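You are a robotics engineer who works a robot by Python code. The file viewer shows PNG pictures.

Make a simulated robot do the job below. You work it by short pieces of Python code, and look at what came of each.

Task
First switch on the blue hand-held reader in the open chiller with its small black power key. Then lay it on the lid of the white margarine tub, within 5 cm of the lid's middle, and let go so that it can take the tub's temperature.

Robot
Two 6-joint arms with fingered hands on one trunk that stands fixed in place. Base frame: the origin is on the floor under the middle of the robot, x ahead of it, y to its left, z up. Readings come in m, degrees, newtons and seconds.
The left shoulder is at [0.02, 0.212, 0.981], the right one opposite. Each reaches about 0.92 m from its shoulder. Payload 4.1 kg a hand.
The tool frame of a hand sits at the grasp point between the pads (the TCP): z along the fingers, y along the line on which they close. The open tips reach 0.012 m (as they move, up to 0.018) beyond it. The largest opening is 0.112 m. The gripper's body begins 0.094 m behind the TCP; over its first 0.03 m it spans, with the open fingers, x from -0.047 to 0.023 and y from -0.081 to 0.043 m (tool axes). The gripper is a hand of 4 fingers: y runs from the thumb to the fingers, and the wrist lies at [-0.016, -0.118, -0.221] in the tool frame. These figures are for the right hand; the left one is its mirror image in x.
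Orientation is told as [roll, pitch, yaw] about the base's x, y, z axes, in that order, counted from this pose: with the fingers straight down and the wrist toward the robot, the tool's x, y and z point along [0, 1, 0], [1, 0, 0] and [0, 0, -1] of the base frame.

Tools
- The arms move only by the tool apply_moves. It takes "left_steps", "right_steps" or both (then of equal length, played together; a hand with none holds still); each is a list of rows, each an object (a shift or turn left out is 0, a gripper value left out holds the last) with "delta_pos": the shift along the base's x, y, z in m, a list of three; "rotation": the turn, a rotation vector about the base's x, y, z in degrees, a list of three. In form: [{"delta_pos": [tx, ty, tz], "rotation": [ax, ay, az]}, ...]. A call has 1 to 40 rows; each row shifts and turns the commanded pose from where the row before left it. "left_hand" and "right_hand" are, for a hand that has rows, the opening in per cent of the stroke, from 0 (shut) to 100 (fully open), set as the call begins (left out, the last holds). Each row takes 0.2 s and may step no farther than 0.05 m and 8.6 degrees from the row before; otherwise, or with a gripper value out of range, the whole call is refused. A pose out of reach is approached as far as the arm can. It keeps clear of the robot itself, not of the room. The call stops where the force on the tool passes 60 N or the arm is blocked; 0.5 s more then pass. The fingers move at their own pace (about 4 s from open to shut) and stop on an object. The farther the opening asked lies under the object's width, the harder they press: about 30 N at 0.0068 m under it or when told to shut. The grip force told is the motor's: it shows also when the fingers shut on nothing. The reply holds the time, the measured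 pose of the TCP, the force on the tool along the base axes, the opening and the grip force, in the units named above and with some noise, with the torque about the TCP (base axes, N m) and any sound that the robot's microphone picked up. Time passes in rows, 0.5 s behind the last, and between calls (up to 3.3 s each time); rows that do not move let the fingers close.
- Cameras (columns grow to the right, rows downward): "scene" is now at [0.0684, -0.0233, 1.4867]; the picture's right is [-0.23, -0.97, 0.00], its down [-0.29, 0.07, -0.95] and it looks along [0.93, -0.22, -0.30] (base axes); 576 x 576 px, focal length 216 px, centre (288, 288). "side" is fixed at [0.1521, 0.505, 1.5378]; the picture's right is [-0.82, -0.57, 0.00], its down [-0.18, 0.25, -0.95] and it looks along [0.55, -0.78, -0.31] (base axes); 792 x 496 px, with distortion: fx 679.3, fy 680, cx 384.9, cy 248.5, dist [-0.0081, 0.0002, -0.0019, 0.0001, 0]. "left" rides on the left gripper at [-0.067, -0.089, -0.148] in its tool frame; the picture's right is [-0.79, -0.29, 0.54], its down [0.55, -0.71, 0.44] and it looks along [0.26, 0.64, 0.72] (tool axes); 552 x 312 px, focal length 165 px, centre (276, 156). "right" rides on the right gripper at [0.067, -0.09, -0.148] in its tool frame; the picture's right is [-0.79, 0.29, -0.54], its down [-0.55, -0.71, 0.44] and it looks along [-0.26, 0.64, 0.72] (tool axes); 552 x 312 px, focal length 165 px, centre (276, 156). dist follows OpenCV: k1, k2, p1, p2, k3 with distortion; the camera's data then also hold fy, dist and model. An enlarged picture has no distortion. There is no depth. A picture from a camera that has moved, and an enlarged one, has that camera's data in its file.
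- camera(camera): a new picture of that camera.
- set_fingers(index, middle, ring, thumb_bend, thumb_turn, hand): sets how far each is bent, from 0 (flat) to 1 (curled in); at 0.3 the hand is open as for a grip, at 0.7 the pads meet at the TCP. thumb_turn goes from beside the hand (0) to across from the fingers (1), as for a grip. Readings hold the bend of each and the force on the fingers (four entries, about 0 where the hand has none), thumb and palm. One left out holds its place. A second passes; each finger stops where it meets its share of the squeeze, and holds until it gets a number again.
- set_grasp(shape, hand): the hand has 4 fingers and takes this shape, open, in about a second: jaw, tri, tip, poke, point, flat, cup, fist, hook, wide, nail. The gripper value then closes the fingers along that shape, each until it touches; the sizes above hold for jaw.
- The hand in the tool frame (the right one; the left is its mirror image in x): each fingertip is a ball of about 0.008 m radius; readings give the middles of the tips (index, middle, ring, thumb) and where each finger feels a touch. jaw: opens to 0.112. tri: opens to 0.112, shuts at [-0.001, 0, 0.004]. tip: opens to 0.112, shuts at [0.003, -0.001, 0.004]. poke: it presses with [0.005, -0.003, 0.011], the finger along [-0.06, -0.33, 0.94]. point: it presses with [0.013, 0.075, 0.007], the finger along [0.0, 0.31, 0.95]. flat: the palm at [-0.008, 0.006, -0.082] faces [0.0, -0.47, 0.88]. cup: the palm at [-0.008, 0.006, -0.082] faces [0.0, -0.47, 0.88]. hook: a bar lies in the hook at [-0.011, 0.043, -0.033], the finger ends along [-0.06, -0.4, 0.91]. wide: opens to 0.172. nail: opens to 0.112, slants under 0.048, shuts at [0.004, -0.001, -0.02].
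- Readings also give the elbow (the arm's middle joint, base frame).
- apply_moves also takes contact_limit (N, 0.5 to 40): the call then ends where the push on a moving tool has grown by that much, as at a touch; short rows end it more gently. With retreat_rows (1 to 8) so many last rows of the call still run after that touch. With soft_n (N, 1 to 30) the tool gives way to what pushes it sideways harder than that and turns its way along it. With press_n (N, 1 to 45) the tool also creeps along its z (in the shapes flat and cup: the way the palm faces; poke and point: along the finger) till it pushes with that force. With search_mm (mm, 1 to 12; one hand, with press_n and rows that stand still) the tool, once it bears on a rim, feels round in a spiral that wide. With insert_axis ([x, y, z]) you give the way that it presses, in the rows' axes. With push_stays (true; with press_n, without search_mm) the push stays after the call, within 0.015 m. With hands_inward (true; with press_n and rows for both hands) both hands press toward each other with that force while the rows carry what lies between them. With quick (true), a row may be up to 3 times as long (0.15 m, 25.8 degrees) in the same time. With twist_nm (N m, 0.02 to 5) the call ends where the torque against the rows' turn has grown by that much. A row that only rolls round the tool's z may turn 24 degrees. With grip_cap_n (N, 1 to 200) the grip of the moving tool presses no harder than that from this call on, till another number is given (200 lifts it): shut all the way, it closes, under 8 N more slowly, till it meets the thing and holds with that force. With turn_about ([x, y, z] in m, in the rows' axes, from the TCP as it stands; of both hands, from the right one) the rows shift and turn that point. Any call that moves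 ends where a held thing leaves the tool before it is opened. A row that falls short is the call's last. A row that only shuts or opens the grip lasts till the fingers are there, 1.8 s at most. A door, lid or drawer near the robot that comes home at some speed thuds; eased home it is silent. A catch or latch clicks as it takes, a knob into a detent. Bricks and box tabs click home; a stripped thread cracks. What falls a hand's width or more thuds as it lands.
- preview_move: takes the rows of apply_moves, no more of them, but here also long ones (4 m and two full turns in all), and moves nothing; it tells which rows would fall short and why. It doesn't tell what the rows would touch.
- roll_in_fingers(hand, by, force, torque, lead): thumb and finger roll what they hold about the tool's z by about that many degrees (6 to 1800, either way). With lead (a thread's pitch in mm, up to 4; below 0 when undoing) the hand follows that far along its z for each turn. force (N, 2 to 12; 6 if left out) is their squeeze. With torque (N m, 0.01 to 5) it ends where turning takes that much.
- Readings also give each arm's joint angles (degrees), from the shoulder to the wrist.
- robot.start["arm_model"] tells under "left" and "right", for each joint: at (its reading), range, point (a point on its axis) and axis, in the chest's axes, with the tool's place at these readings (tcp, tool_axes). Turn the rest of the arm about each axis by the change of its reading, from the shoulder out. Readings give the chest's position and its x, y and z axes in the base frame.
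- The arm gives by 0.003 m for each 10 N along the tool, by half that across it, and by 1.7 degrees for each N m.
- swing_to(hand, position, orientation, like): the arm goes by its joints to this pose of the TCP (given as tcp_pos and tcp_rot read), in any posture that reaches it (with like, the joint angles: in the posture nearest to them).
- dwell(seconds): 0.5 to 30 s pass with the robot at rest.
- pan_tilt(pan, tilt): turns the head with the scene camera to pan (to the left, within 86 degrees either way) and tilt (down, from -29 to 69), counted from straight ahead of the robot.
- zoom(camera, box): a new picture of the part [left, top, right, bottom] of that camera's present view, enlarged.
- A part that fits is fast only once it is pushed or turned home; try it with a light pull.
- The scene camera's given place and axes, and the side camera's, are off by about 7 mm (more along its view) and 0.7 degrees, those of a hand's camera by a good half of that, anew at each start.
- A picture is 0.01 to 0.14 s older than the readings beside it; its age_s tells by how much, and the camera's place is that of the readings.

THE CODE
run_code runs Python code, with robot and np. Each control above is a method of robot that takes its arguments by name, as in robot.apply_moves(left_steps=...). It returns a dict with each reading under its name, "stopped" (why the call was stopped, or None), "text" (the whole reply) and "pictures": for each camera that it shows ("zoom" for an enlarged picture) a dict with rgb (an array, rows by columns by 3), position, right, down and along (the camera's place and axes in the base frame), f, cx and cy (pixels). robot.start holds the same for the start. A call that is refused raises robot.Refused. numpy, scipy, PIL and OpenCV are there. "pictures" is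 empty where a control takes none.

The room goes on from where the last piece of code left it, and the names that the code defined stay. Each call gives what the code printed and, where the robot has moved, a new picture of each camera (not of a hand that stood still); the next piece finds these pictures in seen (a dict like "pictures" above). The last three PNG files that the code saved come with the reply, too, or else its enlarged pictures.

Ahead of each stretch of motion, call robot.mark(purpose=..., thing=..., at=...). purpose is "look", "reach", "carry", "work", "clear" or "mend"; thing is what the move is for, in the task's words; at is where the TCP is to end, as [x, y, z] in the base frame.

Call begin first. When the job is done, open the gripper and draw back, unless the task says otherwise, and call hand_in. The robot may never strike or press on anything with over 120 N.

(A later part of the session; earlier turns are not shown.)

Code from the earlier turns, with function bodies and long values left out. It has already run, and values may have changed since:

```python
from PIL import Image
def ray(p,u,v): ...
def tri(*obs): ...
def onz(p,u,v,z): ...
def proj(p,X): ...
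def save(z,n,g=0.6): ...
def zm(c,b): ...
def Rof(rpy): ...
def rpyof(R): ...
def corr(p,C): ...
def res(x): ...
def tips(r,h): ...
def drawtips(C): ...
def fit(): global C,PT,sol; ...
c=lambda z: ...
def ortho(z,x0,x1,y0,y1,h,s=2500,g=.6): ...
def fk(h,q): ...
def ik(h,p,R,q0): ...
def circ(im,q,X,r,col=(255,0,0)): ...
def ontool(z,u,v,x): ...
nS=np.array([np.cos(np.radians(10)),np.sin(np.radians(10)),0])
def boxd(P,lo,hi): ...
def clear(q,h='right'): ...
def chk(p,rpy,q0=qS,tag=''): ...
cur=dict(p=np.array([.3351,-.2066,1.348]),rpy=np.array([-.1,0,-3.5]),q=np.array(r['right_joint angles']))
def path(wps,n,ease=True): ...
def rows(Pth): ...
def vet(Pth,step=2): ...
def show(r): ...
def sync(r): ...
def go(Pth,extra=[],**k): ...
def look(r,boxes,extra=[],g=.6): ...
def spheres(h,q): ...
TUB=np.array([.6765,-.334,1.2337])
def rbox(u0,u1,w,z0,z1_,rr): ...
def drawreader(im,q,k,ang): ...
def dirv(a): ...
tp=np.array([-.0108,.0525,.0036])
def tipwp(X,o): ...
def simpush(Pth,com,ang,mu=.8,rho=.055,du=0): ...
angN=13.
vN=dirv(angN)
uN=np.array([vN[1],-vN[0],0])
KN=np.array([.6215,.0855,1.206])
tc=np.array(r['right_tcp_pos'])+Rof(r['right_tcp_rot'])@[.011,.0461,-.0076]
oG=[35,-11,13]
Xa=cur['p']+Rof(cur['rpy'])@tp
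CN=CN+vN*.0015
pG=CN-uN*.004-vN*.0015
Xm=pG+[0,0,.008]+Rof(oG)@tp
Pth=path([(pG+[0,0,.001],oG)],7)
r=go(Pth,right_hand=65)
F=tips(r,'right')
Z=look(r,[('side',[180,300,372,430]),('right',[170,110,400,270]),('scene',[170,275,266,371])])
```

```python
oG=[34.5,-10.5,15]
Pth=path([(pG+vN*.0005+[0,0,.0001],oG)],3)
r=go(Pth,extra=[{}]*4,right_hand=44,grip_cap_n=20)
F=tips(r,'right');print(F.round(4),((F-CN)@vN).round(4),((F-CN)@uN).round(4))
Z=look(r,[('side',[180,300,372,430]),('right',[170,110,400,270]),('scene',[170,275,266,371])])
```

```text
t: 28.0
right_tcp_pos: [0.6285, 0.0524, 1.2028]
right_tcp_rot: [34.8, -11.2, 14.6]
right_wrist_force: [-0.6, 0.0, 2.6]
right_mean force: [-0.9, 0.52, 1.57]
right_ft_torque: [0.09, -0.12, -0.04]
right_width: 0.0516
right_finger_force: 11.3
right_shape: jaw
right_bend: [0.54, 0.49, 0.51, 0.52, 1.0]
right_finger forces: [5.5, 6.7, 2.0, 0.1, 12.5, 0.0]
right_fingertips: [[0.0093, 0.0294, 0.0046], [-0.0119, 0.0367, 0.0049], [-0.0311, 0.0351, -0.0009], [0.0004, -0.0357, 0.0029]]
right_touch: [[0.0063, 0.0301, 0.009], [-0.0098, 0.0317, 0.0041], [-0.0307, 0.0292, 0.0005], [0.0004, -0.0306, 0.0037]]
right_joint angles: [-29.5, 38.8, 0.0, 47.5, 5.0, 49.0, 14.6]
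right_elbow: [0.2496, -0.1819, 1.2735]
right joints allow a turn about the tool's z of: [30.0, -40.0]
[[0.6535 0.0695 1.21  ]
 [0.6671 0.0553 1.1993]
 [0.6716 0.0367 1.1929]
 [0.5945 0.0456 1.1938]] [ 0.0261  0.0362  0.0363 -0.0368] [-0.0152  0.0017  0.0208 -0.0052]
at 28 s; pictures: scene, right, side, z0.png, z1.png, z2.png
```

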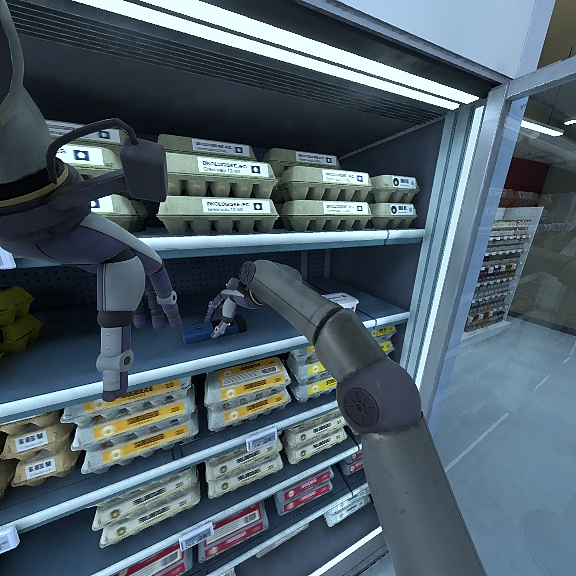

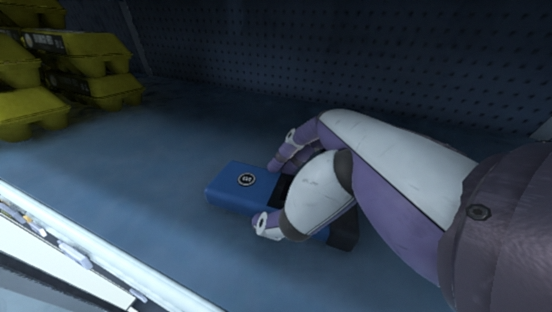

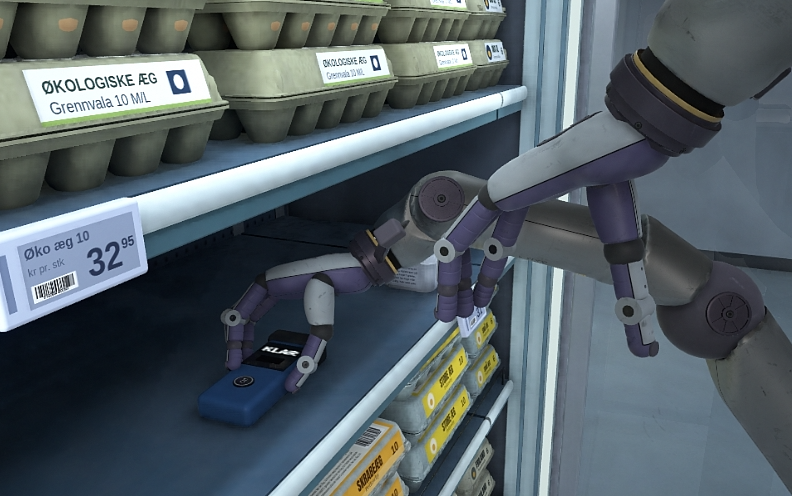

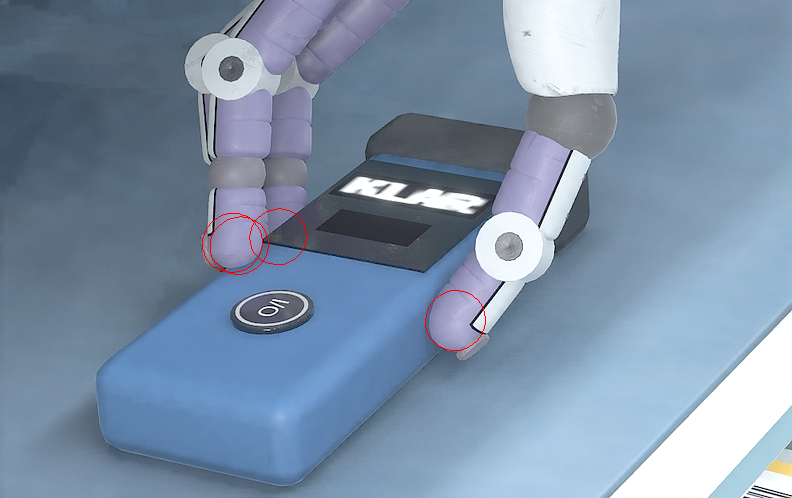

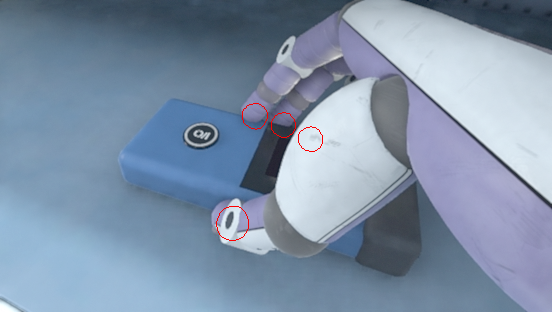

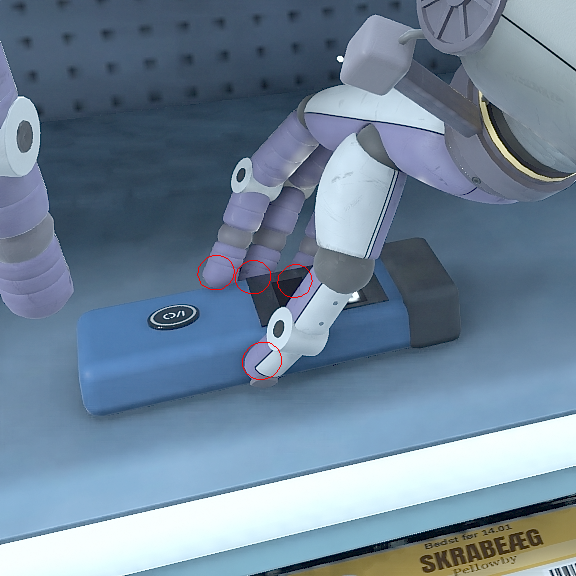

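```python
r=robot.set_fingers(index=.475,middle=.58,ring=.58,thumb_bend=.58,hand='right');show(r)
F=tips(r,'right');print(F.round(4),((F-CN)@vN).round(4),((F-CN)@uN).round(4))
Z=look(r,[('side',[180,300,372,430]),('right',[170,110,400,270]),('scene',[170,275,266,371])])
```

```text
t: 28.9
right_tcp_pos: [0.6288, 0.0521, 1.2033]
right_tcp_rot: [34.5, -11.1, 14.8]
right_wrist_force: [-0.4, -0.7, 2.8]
right_mean force: [-0.23, -0.52, 2.88]
right_ft_torque: [0.02, -0.03, 0.07]
right_width: 0.0617
right_finger_force: 9.9
right_shape: fingers
right_bend: [0.47, 0.49, 0.51, 0.55, 1.0]
right_finger forces: [0.0, 5.3, 4.9, 0.1, 10.6, 0.1]
right_fingertips: [[0.0101, 0.0397, 0.0041], [-0.0108, 0.037, 0.006], [-0.0309, 0.0343, 0.0011], [0.0006, -0.0374, 0.0048]]
right_touch: [-, [-0.0101, 0.0308, 0.0045], [-0.0302, 0.0289, 0.0006], [-0.0001, -0.0317, 0.0061]]
right_joint angles: [-29.6, 39.1, 0.0, 46.8, 4.9, 49.6, 14.7]
right_elbow: [0.2494, -0.1796, 1.2767]
[[0.6633 0.0722 1.2132]
 [0.6674 0.0566 1.1996]
 [0.6711 0.0376 1.1918]
 [0.5932 0.046  1.1926]] [ 0.0363  0.0367  0.0361 -0.038 ] [-0.0157  0.0005  0.0198 -0.0059]
at 29 s; pictures: scene, right, side, z0.png, z1.png, z2.png
```

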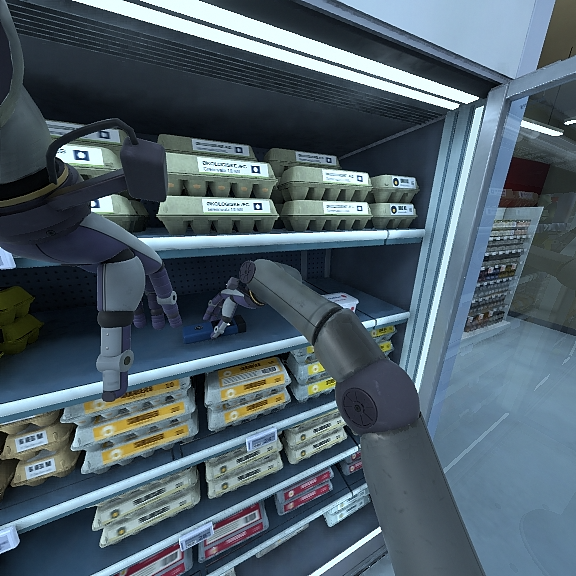

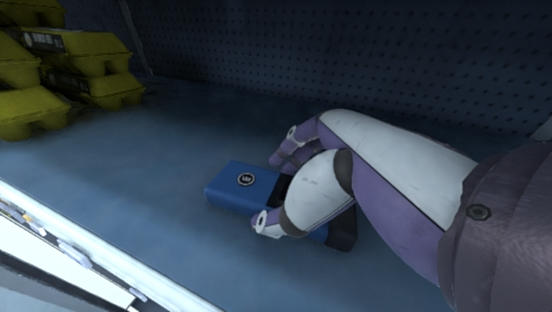

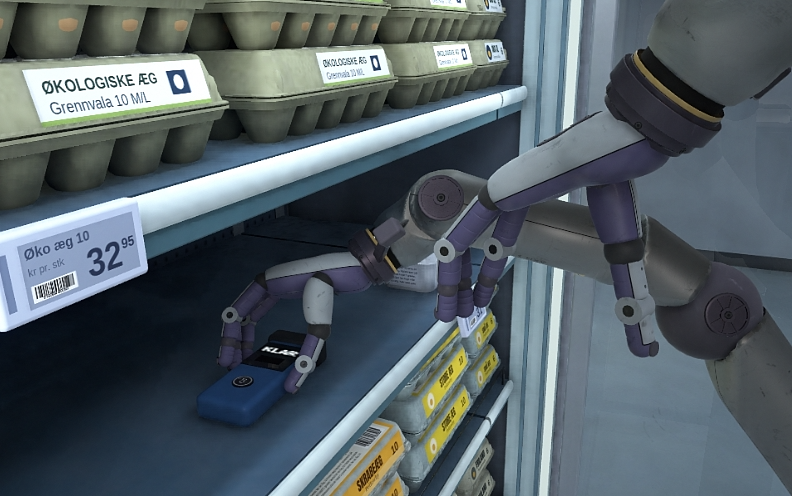

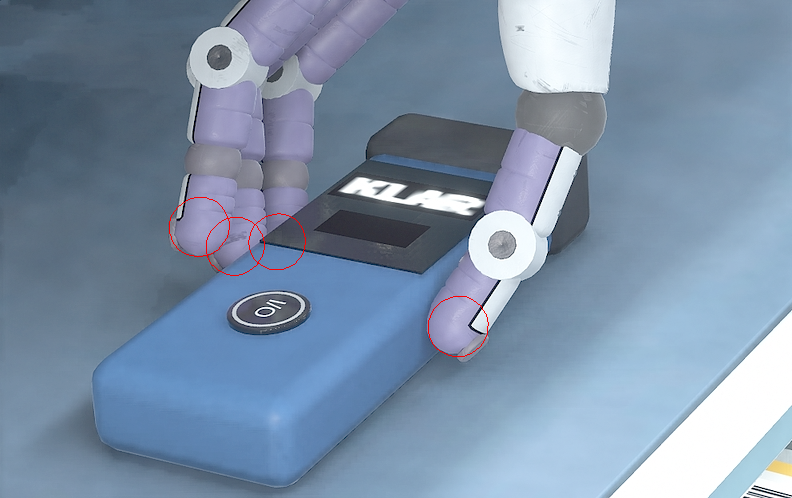

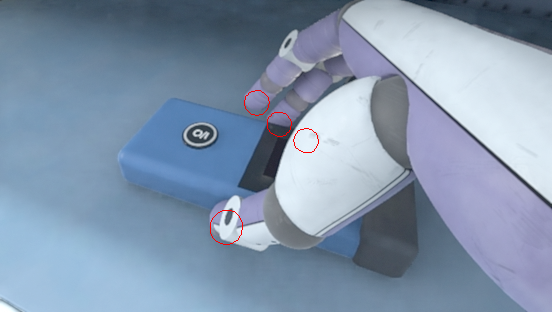

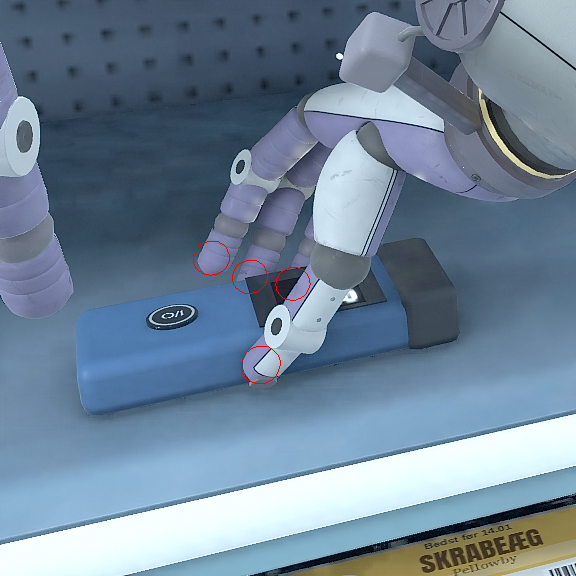

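```python
pGr=np.array(r['right_tcp_pos']);RG=Rof(r['right_tcp_rot']);cT=RG.T@(CN+uN*.002-pGr)  # reader's middle (top level) in the tool frame
oT=[34.5,-11,-25];pT=TUB-nS*.007-Rof(oT)@cT;pT[2]=1.2355+.0215+.008;print(pT)
W1=([.627,.045,1.217],[34.5,-11,11])
Pth=path([W1,([.622,-.05,1.248],[34.5,-11,-4]),([.635,-.16,1.270],[34.5,-11,-14]),(pT,oT)],26)
q=cur['q']
for i in range(2,27,2): q=chk(Pth[i,:3],Pth[i,3:],q)
print(robot.preview_move(right_steps=rows(Pth))['text'])
A=zm('side',[330,170,480,290]);A['cam']='side';B=zm('scene',[200,235,296,331]);B['cam']='scene'
N,P,rad=spheres('right',r['right_joint angles'])
for i,z in enumerate([A,B]):
    im=(255*(z['rgb']/255.)**.7).astype(np.uint8)
    for n,X,s in zip(N,P,rad):
        if n in('cam','cable','base','flange'): circ(im,c(z),X,s)
    Image.fromarray(im).save(f'z{i}.png')
```

```text
[ 0.67052711 -0.32916727  1.265     ]
 [0.628 0.048 1.213] [ 34.5 -10.9  12.2] reach 0.628 e 0.0 [-31.  37.   0.  49.   1.  48.  19.] {'upper': (0.025, 'wrist'), 'ubump': (0.028, 'wrist'), 'lower': (0.078, 'kn')}
 [0.626 0.036 1.224] [ 34.5 -11.    8.3] reach 0.624 e 0.0 [-31.  35.   0.  53.  -4.  46.  25.] {'upper': (0.024, 'wrist'), 'ubump': (0.028, 'wrist'), 'lower': (0.088, 'kn')}
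 [0.624 0.011 1.233] [ 34.5 -11.    3.7] reach 0.617 e 0.0 [-31.  31.   0.  58.  -9.  44.  31.] {'ubump': (0.027, 'wrist'), 'upper': (0.028, 'cam'), 'lower': (0.098, 'kn')}
 [ 0.622 -0.025  1.242] [ 34.5 -11.   -1.1] reach 0.611 e 0.0 [-30.  27.   0.  62. -14.  42.  37.] {'ubump': (0.027, 'cam'), 'upper': (0.031, 'cam'), 'lower': (0.107, 'kn')}
 [ 0.622 -0.064  1.252] [ 34.5 -11.   -5.6] reach 0.608 e 0.0 [-28.  24.   0.  64. -17.  43.  40.] {'ubump': (0.026, 'cam'), 'upper': (0.034, 'cam'), 'lower': (0.116, 'kn')}
 [ 0.627 -0.105  1.262] [ 34.5 -11.   -9.5] reach 0.612 e 0.0 [-26.  23.   0.  63. -19.  45.  41.] {'ubump': (0.022, 'cam'), 'upper': (0.029, 'base'), 'tub': (0.104, 'kn')}
 [ 0.633 -0.148  1.27 ] [ 34.5 -11.  -13. ] reach 0.618 e 0.0 [-22.  22.   0.  60. -18.  47.  40.] {'ubump': (0.02, 'cam'), 'upper': (0.025, 'base'), 'tub': (0.087, 'kn')}
 [ 0.64  -0.189  1.27 ] [ 34.5 -11.  -16.2] reach 0.622 e 0.0 [-19.  22.   0.  58. -18.  48.  39.] {'ubump': (0.019, 'cam'), 'upper': (0.027, 'base'), 'tub': (0.08, 'kn')}
 [ 0.647 -0.229  1.27 ] [ 34.5 -11.  -19. ] reach 0.628 e 0.0 [-15.  23.   0.  54. -16.  49.  37.] {'ubump': (0.017, 'cam'), 'upper': (0.029, 'base'), 'tub': (0.08, 'kn')}
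 [ 0.655 -0.264  1.269] [ 34.5 -11.  -21.3] reach 0.636 e 0.0 [-12.  24.   0.  49. -15.  52.  34.] {'ubump': (0.015, 'cam'), 'upper': (0.029, 'cam'), 'tub': (0.079, 'kn')}
 [ 0.662 -0.294  1.268] [ 34.5 -11.  -23.1] reach 0.643 e 0.0 [ -9.  26.   0.  44. -13.  54.  32.] {'ubump': (0.012, 'cam'), 'upper': (0.026, 'cam'), 'tub': (0.077, 'kn')}
 [ 0.667 -0.316  1.266] [ 34.5 -11.  -24.3] reach 0.65 e 0.0 [ -6.  29.   0.  38. -11.  57.  30.] {'ubump': (0.011, 'cam'), 'upper': (0.024, 'cam'), 'tub': (0.076, 'kn')}
 [ 0.671 -0.329  1.265] [ 34.5 -11.  -25. ] reach 0.654 e 0.0 [ -5.  31.   0.  34. -10.  59.  28.] {'ubump': (0.01, 'cam'), 'upper': (0.022, 'cam'), 'tub': (0.075, 'kn')}
every row is in reach
right fingertips at the last pose, as now bent (base frame): [[0.71, -0.337, 1.276], [0.703, -0.351, 1.262], [0.693, -0.368, 1.254], [0.639, -0.311, 1.255]]
at 29 s; pictures: scene, side, z0.png, z1.png
```

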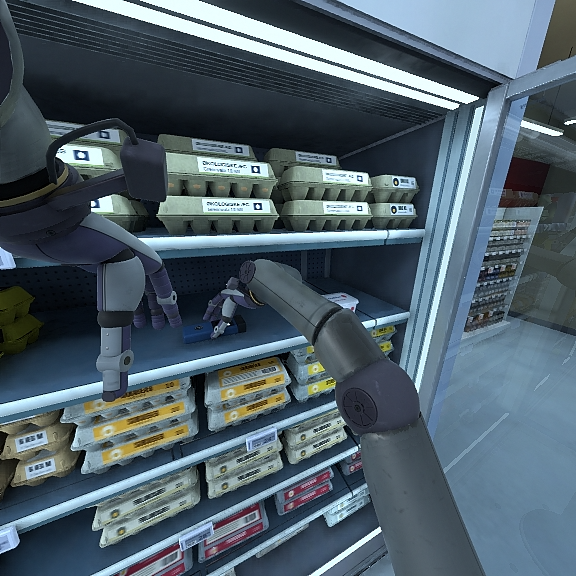

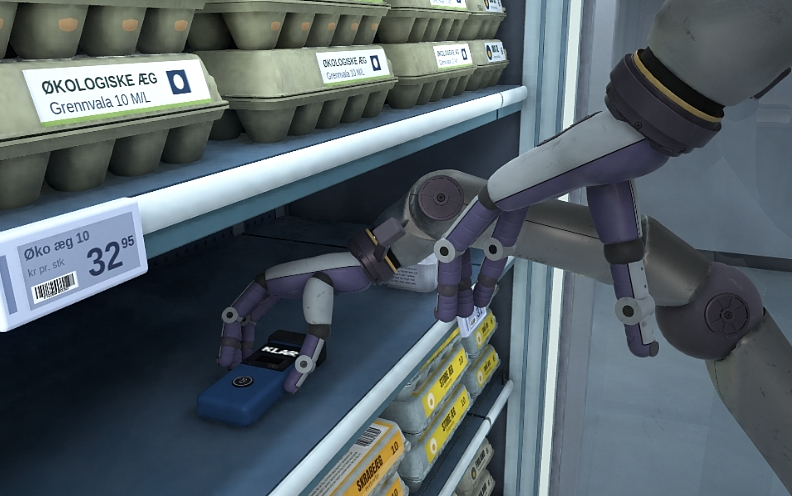

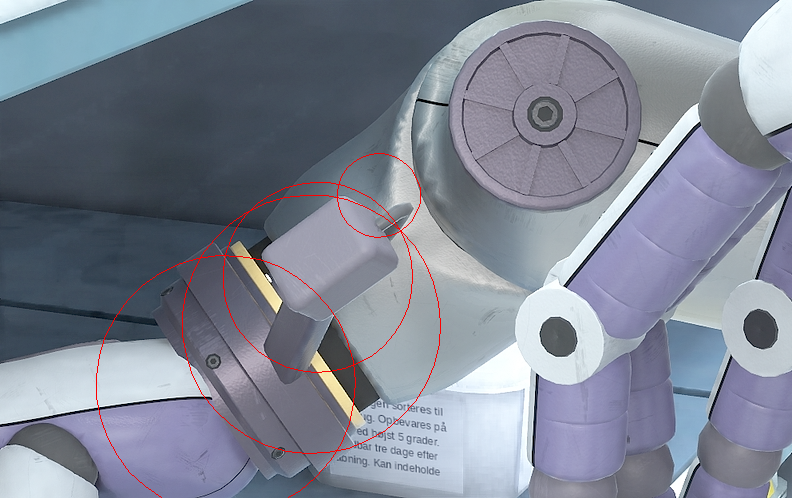

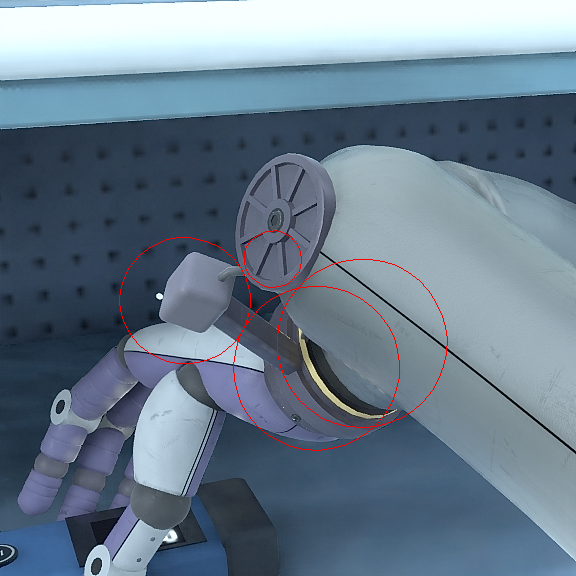

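```python
robot.mark(purpose='carry',thing='blue hand-held reader',at=(pT-[0,0,.008]).round(3).tolist())
Pth=path([([.6275,.048,1.215],[34.5,-10.8,12]),([.624,.015,1.231],[34.5,-11,4])],8)
r=go(Pth,extra=[{}]*2)
F=tips(r,'right');print(F.round(4))
Z=look(r,[('side',[190,270,382,400]),('right',[170,110,400,270]),('scene',[180,265,276,361])])
```

```text
t: 31.1
right_tcp_pos: [0.6223, 0.0137, 1.2312]
right_tcp_rot: [34.4, -11.1, 3.8]
right_wrist_force: [0.1, 1.1, -1.7]
right_mean force: [-0.1, 0.38, -2.42]
right_ft_torque: [0.04, -0.01, 0.0]
right_width: 0.0614
right_finger_force: 10.1
right_shape: fingers
right_bend: [0.47, 0.49, 0.51, 0.55, 1.0]
right_finger forces: [0.0, 5.3, 4.8, 0.0, 10.2, 0.1]
right_fingertips: [[0.0101, 0.039, 0.0038], [-0.0108, 0.037, 0.006], [-0.0309, 0.0343, 0.0011], [0.0006, -0.0374, 0.0048]]
right_touch: [-, [-0.0102, 0.03, 0.0051], [-0.0309, 0.0286, 0.001], [0.0005, -0.0307, 0.0054]]
right_joint angles: [-31.3, 31.2, 0.0, 58.6, -9.3, 42.9, 31.7]
right_elbow: [0.2122, -0.207, 1.3052]
right joints allow a turn about the tool's z of: [40.0, -60.0]
[[ 0.6593  0.0267  1.2412]
 [ 0.661   0.0107  1.2275]
 [ 0.6611 -0.0087  1.2198]
 [ 0.5862  0.0145  1.2204]]
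at 31 s; pictures: scene, right, side, z0.png, z1.png, z2.png
```

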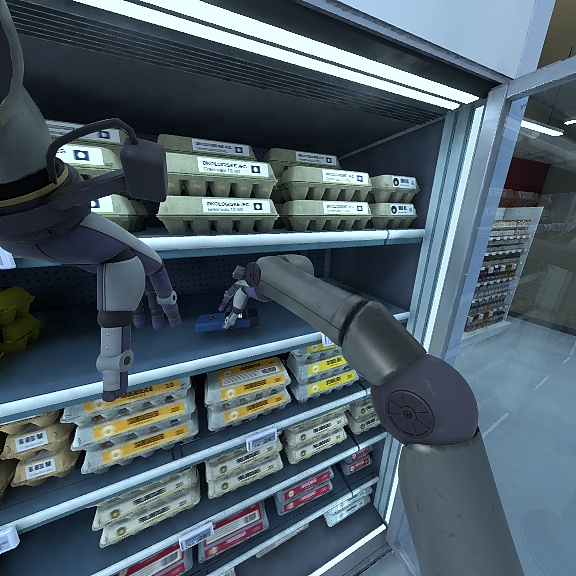

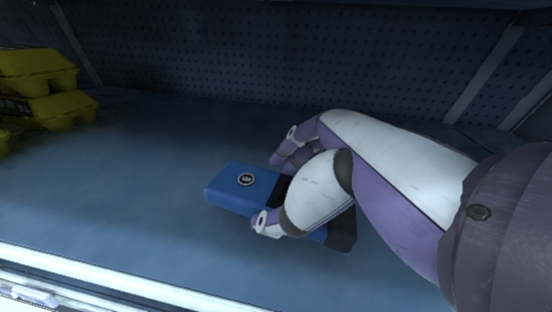

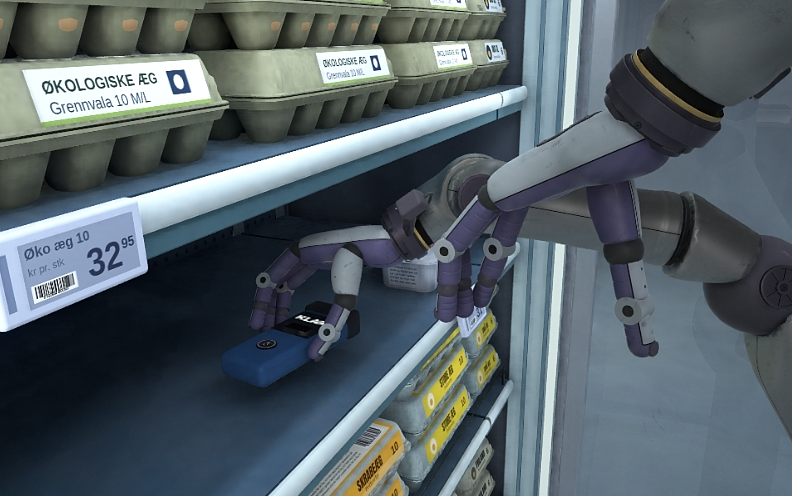

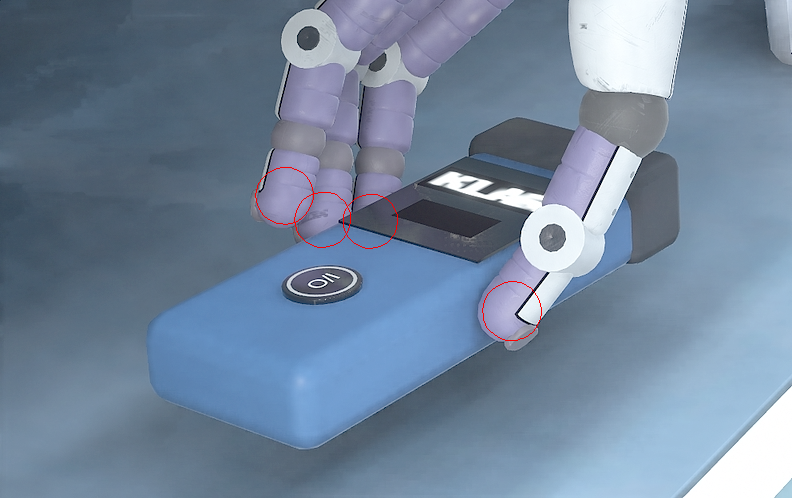

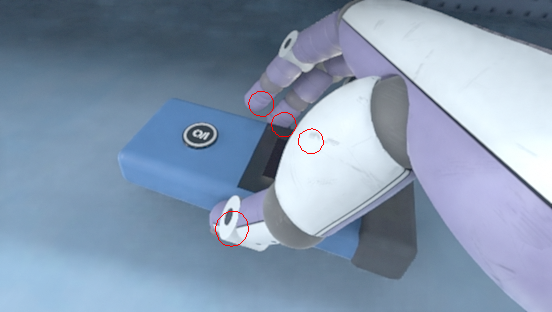

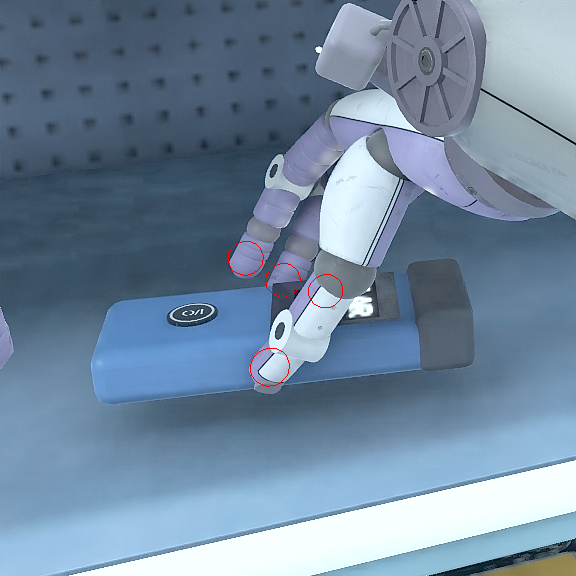

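```python
oT=[34.5,-10.7,-24];pT=TUB-nS*.006-Rof(oT)@cT;pT[2]=1.267
Pth=path([([.622,-.05,1.249],[34.5,-11,-4]),([.635,-.15,1.272],[34.5,-11,-13.5]),(pT,oT)],21)
q=cur['q']
for i in range(9,22,3): q=chk(Pth[i,:3],Pth[i,3:],q)
pv=robot.preview_move(right_steps=rows(Pth))['text'];print(pv)
if pv.startswith('every row'):
    r=go(Pth)
    F=tips(r,'right');print(F.round(4))
    Z=look(r,[('side',[340,170,530,300]),('right',[170,110,400,270]),('scene',[285,235,395,345])],g=.85)
```

```text
[ 0.63  -0.12   1.269] [ 34.5 -11.  -11. ] reach 0.617 e 0.0 [-25.  23.   0.  61. -19.  46.  41.] {'ubump': (0.019, 'cam'), 'upper': (0.024, 'base'), 'tub': (0.099, 'kn')}
 [ 0.641 -0.187  1.272] [ 34.5 -11.  -16.2] reach 0.624 e 0.0 [-19.  23.   0.  57. -18.  49.  39.] {'ubump': (0.017, 'cam'), 'upper': (0.025, 'base'), 'tub': (0.082, 'kn')}
 [ 0.653 -0.251  1.271] [ 34.5 -10.9 -20.3] reach 0.636 e 0.0 [-13.  25.   0.  49. -15.  52.  34.] {'ubump': (0.013, 'cam'), 'upper': (0.027, 'base'), 'tub': (0.081, 'kn')}
 [ 0.665 -0.301  1.269] [ 34.5 -10.8 -22.9] reach 0.649 e 0.0 [ -8.  29.   0.  38. -11.  58.  30.] {'ubump': (0.01, 'cam'), 'upper': (0.024, 'cam'), 'tub': (0.079, 'kn')}
 [ 0.671 -0.329  1.267] [ 34.5 -10.7 -24. ] reach 0.658 e 0.0 [-5. 33.  0. 27. -9. 64. 26.] {'ubump': (0.008, 'cam'), 'upper': (0.021, 'cam'), 'tub': (0.077, 'kn')}
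every row is in reach
right fingertips at the last pose, as now bent (base frame): [[0.71, -0.335, 1.277], [0.703, -0.35, 1.263], [0.694, -0.367, 1.256], [0.64, -0.312, 1.257]]
t: 35.8
right_tcp_pos: [0.6685, -0.3303, 1.2653]
right_tcp_rot: [34.6, -10.8, -24.2]
right_wrist_force: [-0.6, -0.2, -2.3]
right_ft_torque: [0.04, 0.03, -0.03]
right_width: 0.0614
right_finger_force: 9.8
right_shape: fingers
right_bend: [0.47, 0.49, 0.52, 0.55, 1.0]
right_finger forces: [0.0, 5.4, 4.9, 0.0, 10.3, 0.1]
right_fingertips: [[0.0101, 0.039, 0.0038], [-0.0108, 0.037, 0.006], [-0.0309, 0.0343, 0.0011], [0.0006, -0.0374, 0.0048]]
right_touch: [-, [-0.0094, 0.0311, 0.0053], [-0.0307, 0.0292, 0.0006], [-0.0003, -0.0308, 0.0063]]
right_joint angles: [-4.7, 31.2, 0.0, 31.6, -9.0, 60.6, 26.9]
right_elbow: [0.2448, -0.301, 1.2674]
right joints allow a turn about the tool's z of: [10.0, -20.0]
[[ 0.7073 -0.3363  1.2752]
 [ 0.7013 -0.351   1.2614]
 [ 0.6922 -0.3682  1.2536]
 [ 0.6369 -0.3126  1.2547]]
at 36 s; pictures: scene, right, side, z0.png, z1.png, z2.png
```

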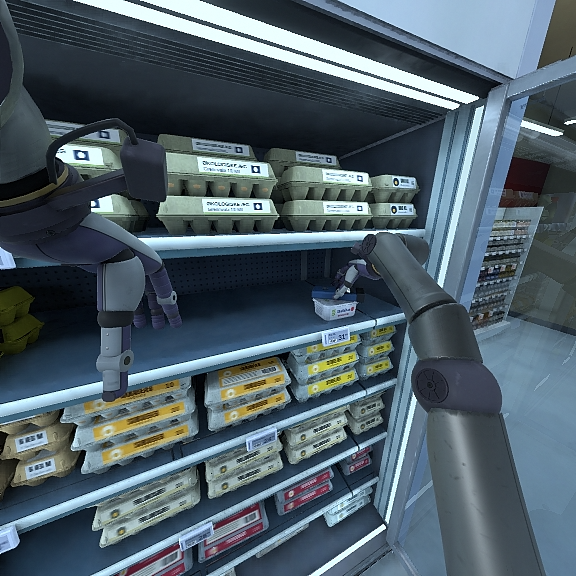

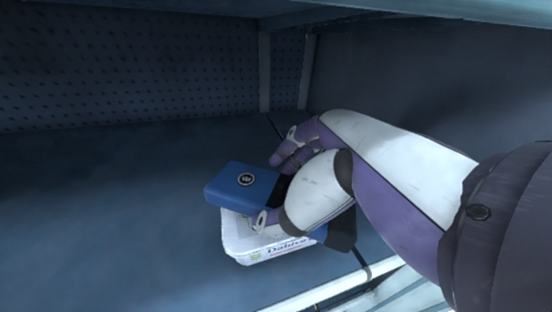

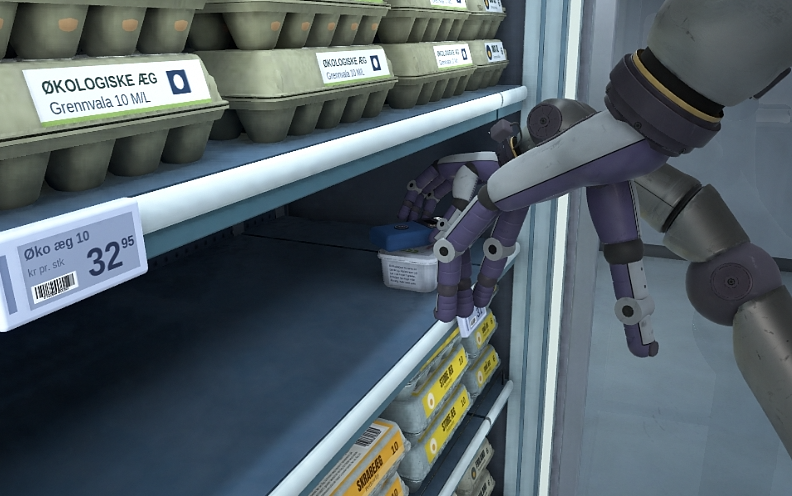

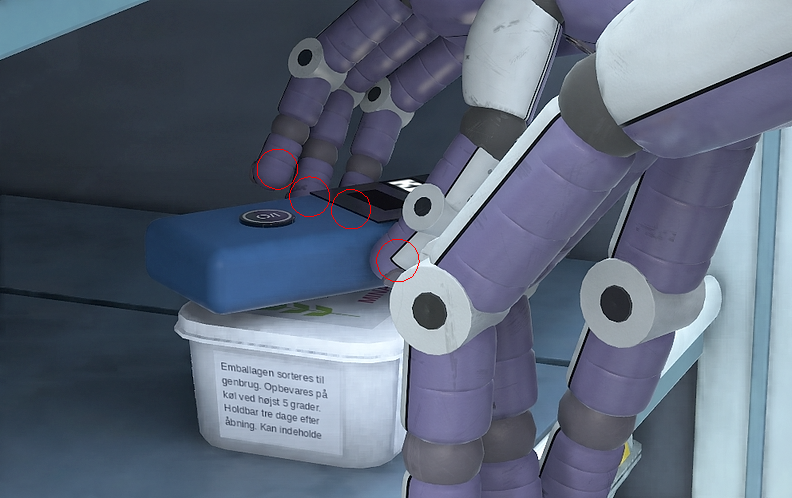

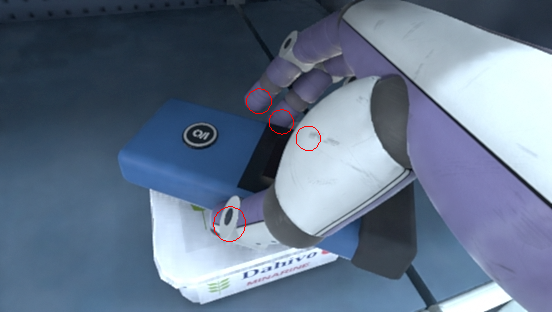

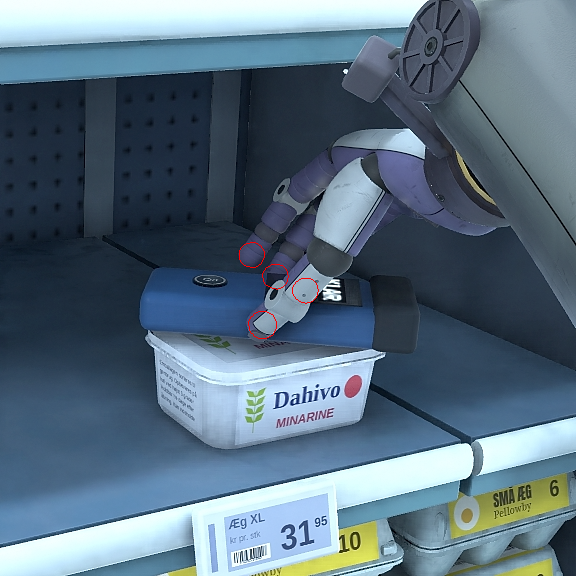

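```python
k3=tri((c(Z[0]),266,216),(c(Z[2]),209,279));print(k3,tri((c(Z[0]),266,216),(c(Z[2]),209,279),(Z[1],200,134)))
a3=-25.5;u3=np.array([np.sin(np.radians(a3)),-np.cos(np.radians(a3)),0]);C3=k3[0]+u3*.039;print(C3,C3-TUB)
for i in(0,2):
    im=Z[i]['rgb'].copy();drawreader(im,c(Z[i]),k3[0],a3);Image.fromarray(im).save(f'z{i}.png')
chk(cur['p']+[.004,.002,-.004],oT,cur['q']);chk(cur['p']+[.005,.002,-.010],oT,cur['q'])
```

```text
(array([ 0.6881, -0.2993,  1.2676]), [0.0001, 0.0001]) (array([ 0.6877, -0.2987,  1.2679]), [0.0003, 0.0004, 0.0005])
[ 0.67131007 -0.33450083  1.2676    ] [-0.00518993 -0.00050083  0.0339    ]
 [ 0.675 -0.327  1.263] [ 34.5 -10.7 -24. ] reach 0.658 e 0.0 [-5. 34.  0. 27. -9. 63. 27.] {'ubump': (0.006, 'cam'), 'upper': (0.017, 'cam'), 'tub': (0.073, 'kn')}
 [ 0.676 -0.327  1.257] [ 34.5 -10.7 -24. ] reach 0.655 e 0.0 [-5. 32.  0. 32. -9. 60. 27.] {'ubump': (0.009, 'cam'), 'upper': (0.017, 'cam'), 'tub': (0.067, 'kn')}
at 36 s; pictures: z0.png, z2.png
```

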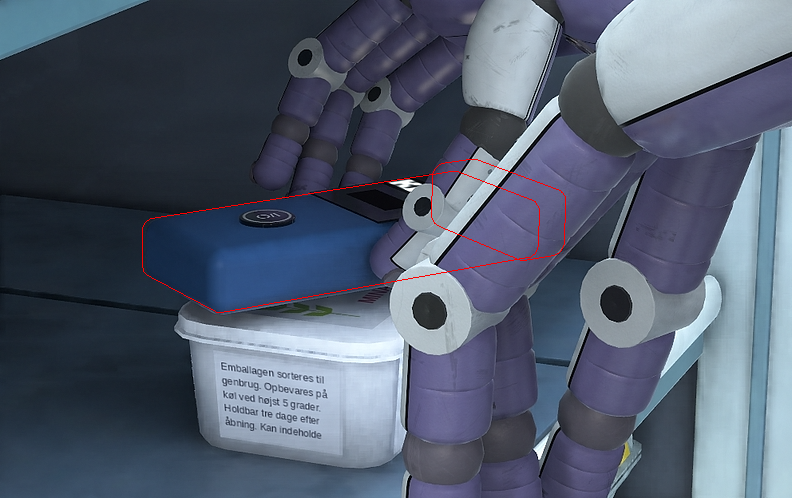

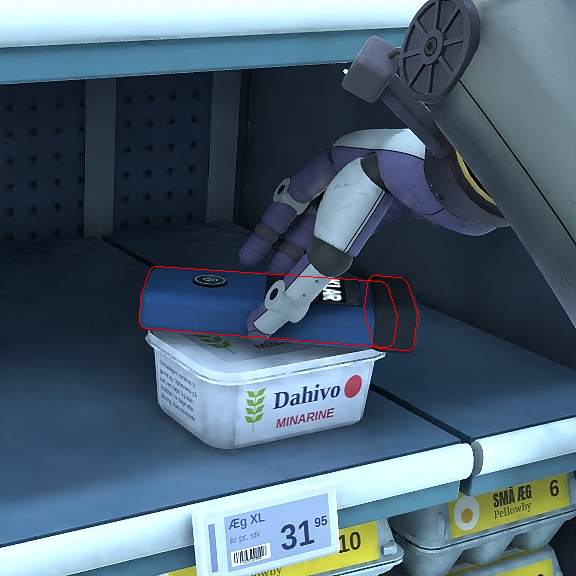

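```python
st=[dict(delta_pos=[.0008,.0004,-.002])]*3+[dict(delta_pos=[0,0,-.001])]*7
r=robot.apply_moves(right_steps=st,contact_limit=2.5);show(r);sync(r)
F=tips(r,'right');print(F.round(4))
Z=look(r,[('side',[340,170,530,300]),('right',[170,110,400,270]),('scene',[285,235,395,345])],g=.85)
```

```text
t: 37.9
right_tcp_pos: [0.6738, -0.3285, 1.2595]
right_tcp_rot: [34.6, -10.9, -24.2]
right_wrist_force: [0.0, 0.0, -2.5]
right_ft_torque: [0.03, -0.02, 0.0]
right_width: 0.0614
right_finger_force: 10.0
right_shape: fingers
right_bend: [0.47, 0.49, 0.52, 0.55, 1.0]
right_finger forces: [0.0, 5.4, 4.6, 0.0, 10.1, 0.1]
right_fingertips: [[0.0101, 0.039, 0.0038], [-0.0108, 0.037, 0.006], [-0.0309, 0.0343, 0.0011], [0.0006, -0.0374, 0.0048]]
right_touch: [-, [-0.01, 0.0305, 0.0042], [-0.031, 0.0277, 0.0011], [0.0002, -0.031, 0.0063]]
right_joint angles: [-4.5, 31.2, 0.0, 33.1, -9.0, 59.0, 27.0]
right_elbow: [0.2448, -0.301, 1.2674]
right joints allow a turn about the tool's z of: [10.0, -20.0]
stopped in row 8 (right hand): the force on the tool changed by as much as was asked; the commanded pose now lies on the row's line, as far along as the tool got
[[ 0.7126 -0.3344  1.2694]
 [ 0.7066 -0.3493  1.2556]
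 [ 0.6975 -0.3664  1.2479]
 [ 0.6422 -0.3108  1.2489]]
at 38 s; pictures: scene, right, side, z0.png, z1.png, z2.png
```

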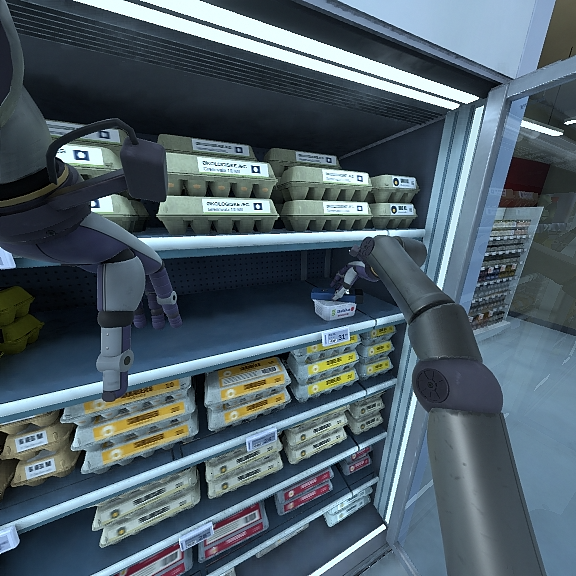

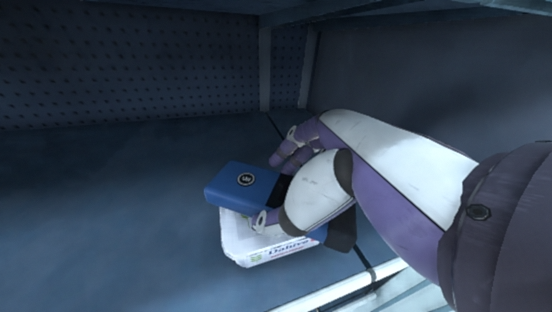

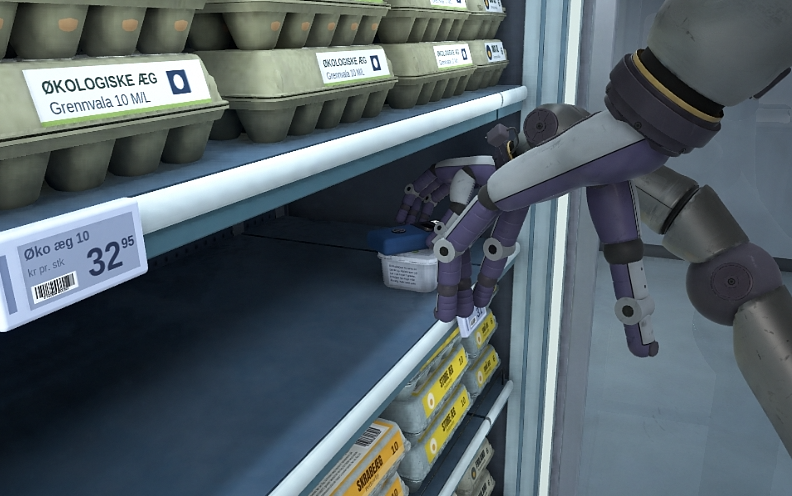

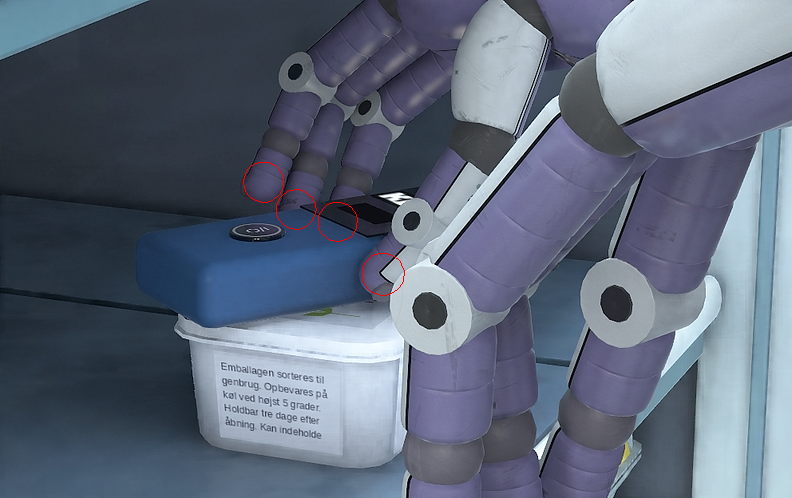

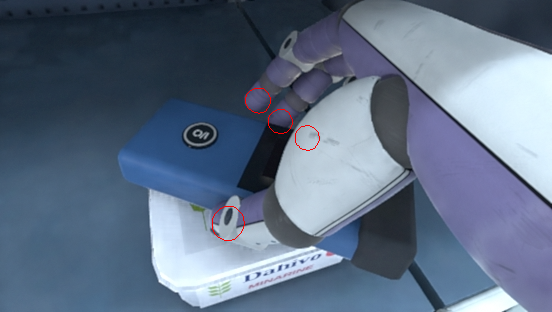

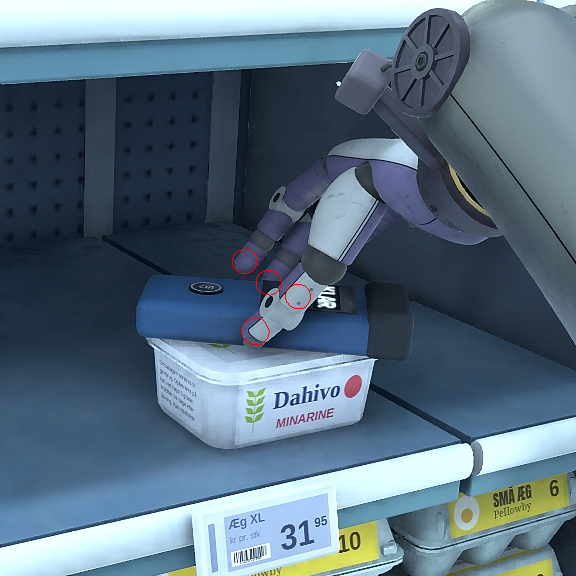

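```python
r=robot.apply_moves(right_steps=[dict(delta_pos=[0,0,-.0012]),{},{}]);show(r);sync(r)
```

```text
t: 38.5
right_tcp_pos: [0.6723, -0.3305, 1.259]
right_tcp_rot: [34.6, -11.1, -24.1]
right_wrist_force: [0.2, 1.4, 0.5]
right_mean force: [0.74, 0.36, 0.38]
right_ft_torque: [-0.01, -0.05, 0.01]
right_width: 0.0612
right_finger_force: 10.8
right_shape: fingers
right_bend: [0.47, 0.49, 0.52, 0.55, 1.0]
right_finger forces: [0.0, 5.4, 4.9, 0.0, 10.2, 0.0]
right_fingertips: [[0.0101, 0.039, 0.0038], [-0.0108, 0.037, 0.006], [-0.0309, 0.0343, 0.0011], [0.0013, -0.0357, 0.0054]]
right_touch: [-, [-0.0096, 0.0311, 0.0044], [-0.0302, 0.0285, 0.0005], [0.0002, -0.0306, 0.0062]]
right_joint angles: [-4.4, 30.6, 0.0, 34.5, -8.9, 58.2, 26.9]
right_elbow: [0.242, -0.2987, 1.2713]
right joints allow a turn about the tool's z of: [10.0, -30.0]
at 39 s; pictures: scene, side
```

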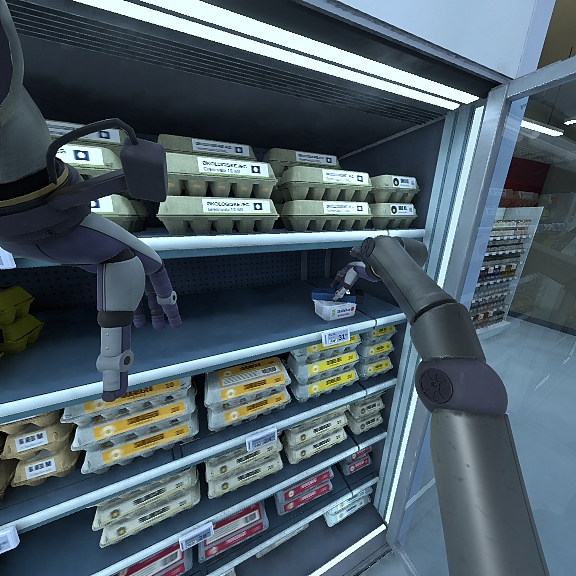

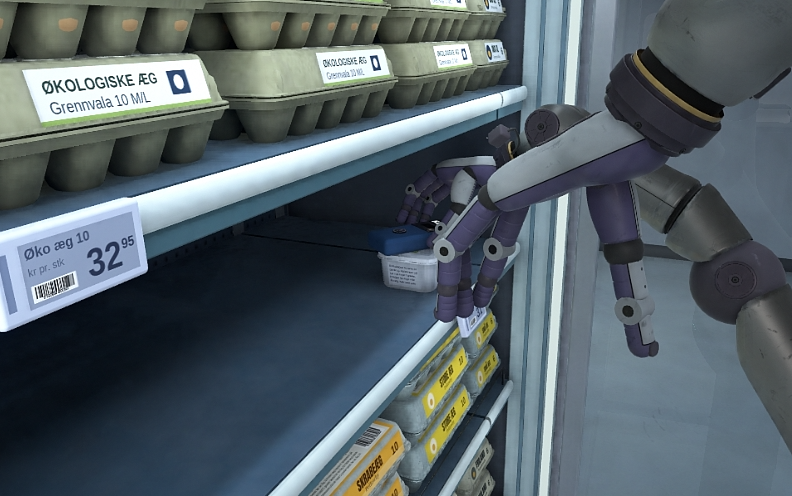

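```python
pE=[.44,-.28,1.295]
robot.mark(purpose='clear',thing='blue hand-held reader',at=pE)
r=robot.set_fingers(index=.3,middle=.3,ring=.3,thumb_bend=.42,hand='right');show(r);sync(r)
Z=look(r,[('side',[340,170,530,300]),('right',[170,110,400,270]),('scene',[285,235,395,345])],g=.85)
v3=dirv(a3);C4=cur['p']+Rof(cur['rpy'])@cT
Pth=path([(cur['p']-v3*.005+[0,0,.019],[33,-19.5,-24]),(cur['p']-v3*.07+[0,0,.03],[31,-22,-22]),(pE,[24,-18,-14])],16)
for w in Pth[:10]:
    F=w[:3]+np.array(r['right_fingertips'])@Rof(w[3:]).T;print(((F-C4)@v3).round(3),F[:,2].round(3))
q=cur['q']
for i in(1,2,3,4,5,6,8,10,13,16): q=chk(Pth[i,:3],Pth[i,3:],q)
print(robot.preview_move(right_steps=rows(Pth))['text'])
```

```text
t: 39.8
right_tcp_pos: [0.6711, -0.3289, 1.2578]
right_tcp_rot: [34.4, -11.0, -24.0]
right_wrist_force: [-1.5, -0.5, 0.7]
right_mean force: [-0.11, 0.35, 0.64]
right_ft_torque: [0.04, 0.1, 0.05]
right_width: 0.0822
right_finger_force: 0.9
right_shape: fingers
right_bend: [0.39, 0.3, 0.32, 0.42, 1.0]
right_finger forces: [0.0, 0.0, 0.1, 0.1, 2.9, 0.0]
right_fingertips: [[0.0105, 0.0488, 0.0052], [-0.0105, 0.0639, 0.0038], [-0.0348, 0.0611, 0.0016], [-0.0033, -0.0475, 0.0034]]
right_touch: [-, -, -, [-0.0089, -0.0518, 0.0103]]
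right_joint angles: [-4.4, 30.4, 0.0, 34.8, -9.0, 58.2, 27.0]
right_elbow: [0.237, -0.2994, 1.2711]
[ 0.045  0.063  0.063 -0.048] [1.269 1.261 1.249 1.244]
[ 0.045  0.062  0.063 -0.047] [1.275 1.268 1.256 1.247]
[ 0.042  0.06   0.062 -0.048] [1.285 1.279 1.267 1.252]
[ 0.039  0.057  0.058 -0.05 ] [1.294 1.289 1.278 1.256]
[ 0.029  0.047  0.049 -0.059] [1.299 1.295 1.283 1.26 ]
[ 0.008  0.026  0.028 -0.079] [1.303 1.3   1.288 1.263]
[-0.018  0.     0.003 -0.105] [1.306 1.303 1.292 1.265]
[-0.04  -0.021 -0.018 -0.126] [1.308 1.305 1.294 1.267]
[-0.061 -0.042 -0.039 -0.147] [1.309 1.306 1.296 1.268]
[-0.083 -0.064 -0.06  -0.169] [1.31  1.308 1.297 1.27 ]
 [ 0.671 -0.329  1.263] [ 34.1 -13.2 -24. ] reach 0.646 e 0.0 [ -5.  28.   0.  40. -10.  53.  27.] {'ubump': (0.017, 'cam'), 'upper': (0.027, 'cam'), 'tub': (0.074, 'kn')}
 [ 0.67  -0.328  1.27 ] [ 33.6 -16.6 -24. ] reach 0.638 e 0.0 [ -6.  25.   0.  47. -12.  47.  27.] {'ubump': (0.024, 'cam'), 'upper': (0.034, 'cam'), 'tub': (0.083, 'kn')}
 [ 0.667 -0.327  1.277] [ 33.  -19.4 -24. ] reach 0.631 e 0.0 [ -6.  22.   0.  52. -15.  42.  29.] {'ubump': (0.03, 'cam'), 'upper': (0.032, 'palm'), 'tub': (0.091, 'thb')}
 [ 0.658 -0.322  1.281] [ 32.5 -20.5 -23.8] reach 0.623 e 0.0 [ -7.  20.   0.  57. -18.  40.  30.] {'upper': (0.028, 'palm'), 'ubump': (0.037, 'cam'), 'tub': (0.096, 'thb')}
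 [ 0.64  -0.312  1.284] [ 31.9 -21.4 -23.2] reach 0.609 e 0.0 [ -9.  16.   0.  65. -21.  36.  34.] {'upper': (0.026, 'kn'), 'ubump': (0.039, 'palm'), 'tub': (0.101, 'kn')}
 [ 0.617 -0.301  1.287] [ 31.3 -21.9 -22.4] reach 0.593 e 0.0 [-11.  11.   0.  72. -25.  34.  37.] {'upper': (0.023, 'kn'), 'ubump': (0.038, 'kn'), 'tub': (0.108, 'kn')}
 [ 0.574 -0.292  1.29 ] [ 29.7 -21.9 -20.6] reach 0.571 e 0.0 [-13.   4.   0.  82. -29.  34.  41.] {'upper': (0.028, 'kn'), 'ubump': (0.035, 'kn'), 'tub': (0.128, 'kn')}
 [ 0.53  -0.286  1.293] [ 28.  -21.5 -18.7] reach 0.552 e 0.0 [-16.  -2.   0.  88. -32.  36.  42.] {'ubump': (0.052, 'kn'), 'upper': (0.057, 'kn'), 'tub': (0.154, 'kn')}
 [ 0.472 -0.281  1.295] [ 25.5 -19.8 -15.8] reach 0.536 e 0.0 [-20.  -9.   0.  93. -33.  42.  42.] {'ubump': (0.094, 'kn'), 'upper': (0.105, 'kn'), 'tag': (0.179, 'kn')}
 [ 0.44  -0.28   1.295] [ 24. -18. -14.] reach 0.532 e 0.0 [-23. -12.   0.  94. -32.  47.  41.] {'ubump': (0.12, 'kn'), 'upper': (0.132, 'kn'), 'tag': (0.194, 'kn')}
every row is in reach
right fingertips at the last pose, as now bent (base frame): [[0.492, -0.279, 1.309], [0.502, -0.303, 1.307], [0.495, -0.325, 1.3], [0.401, -0.27, 1.278]]
at 40 s; pictures: scene, right, side, z0.png, z1.png, z2.png
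```

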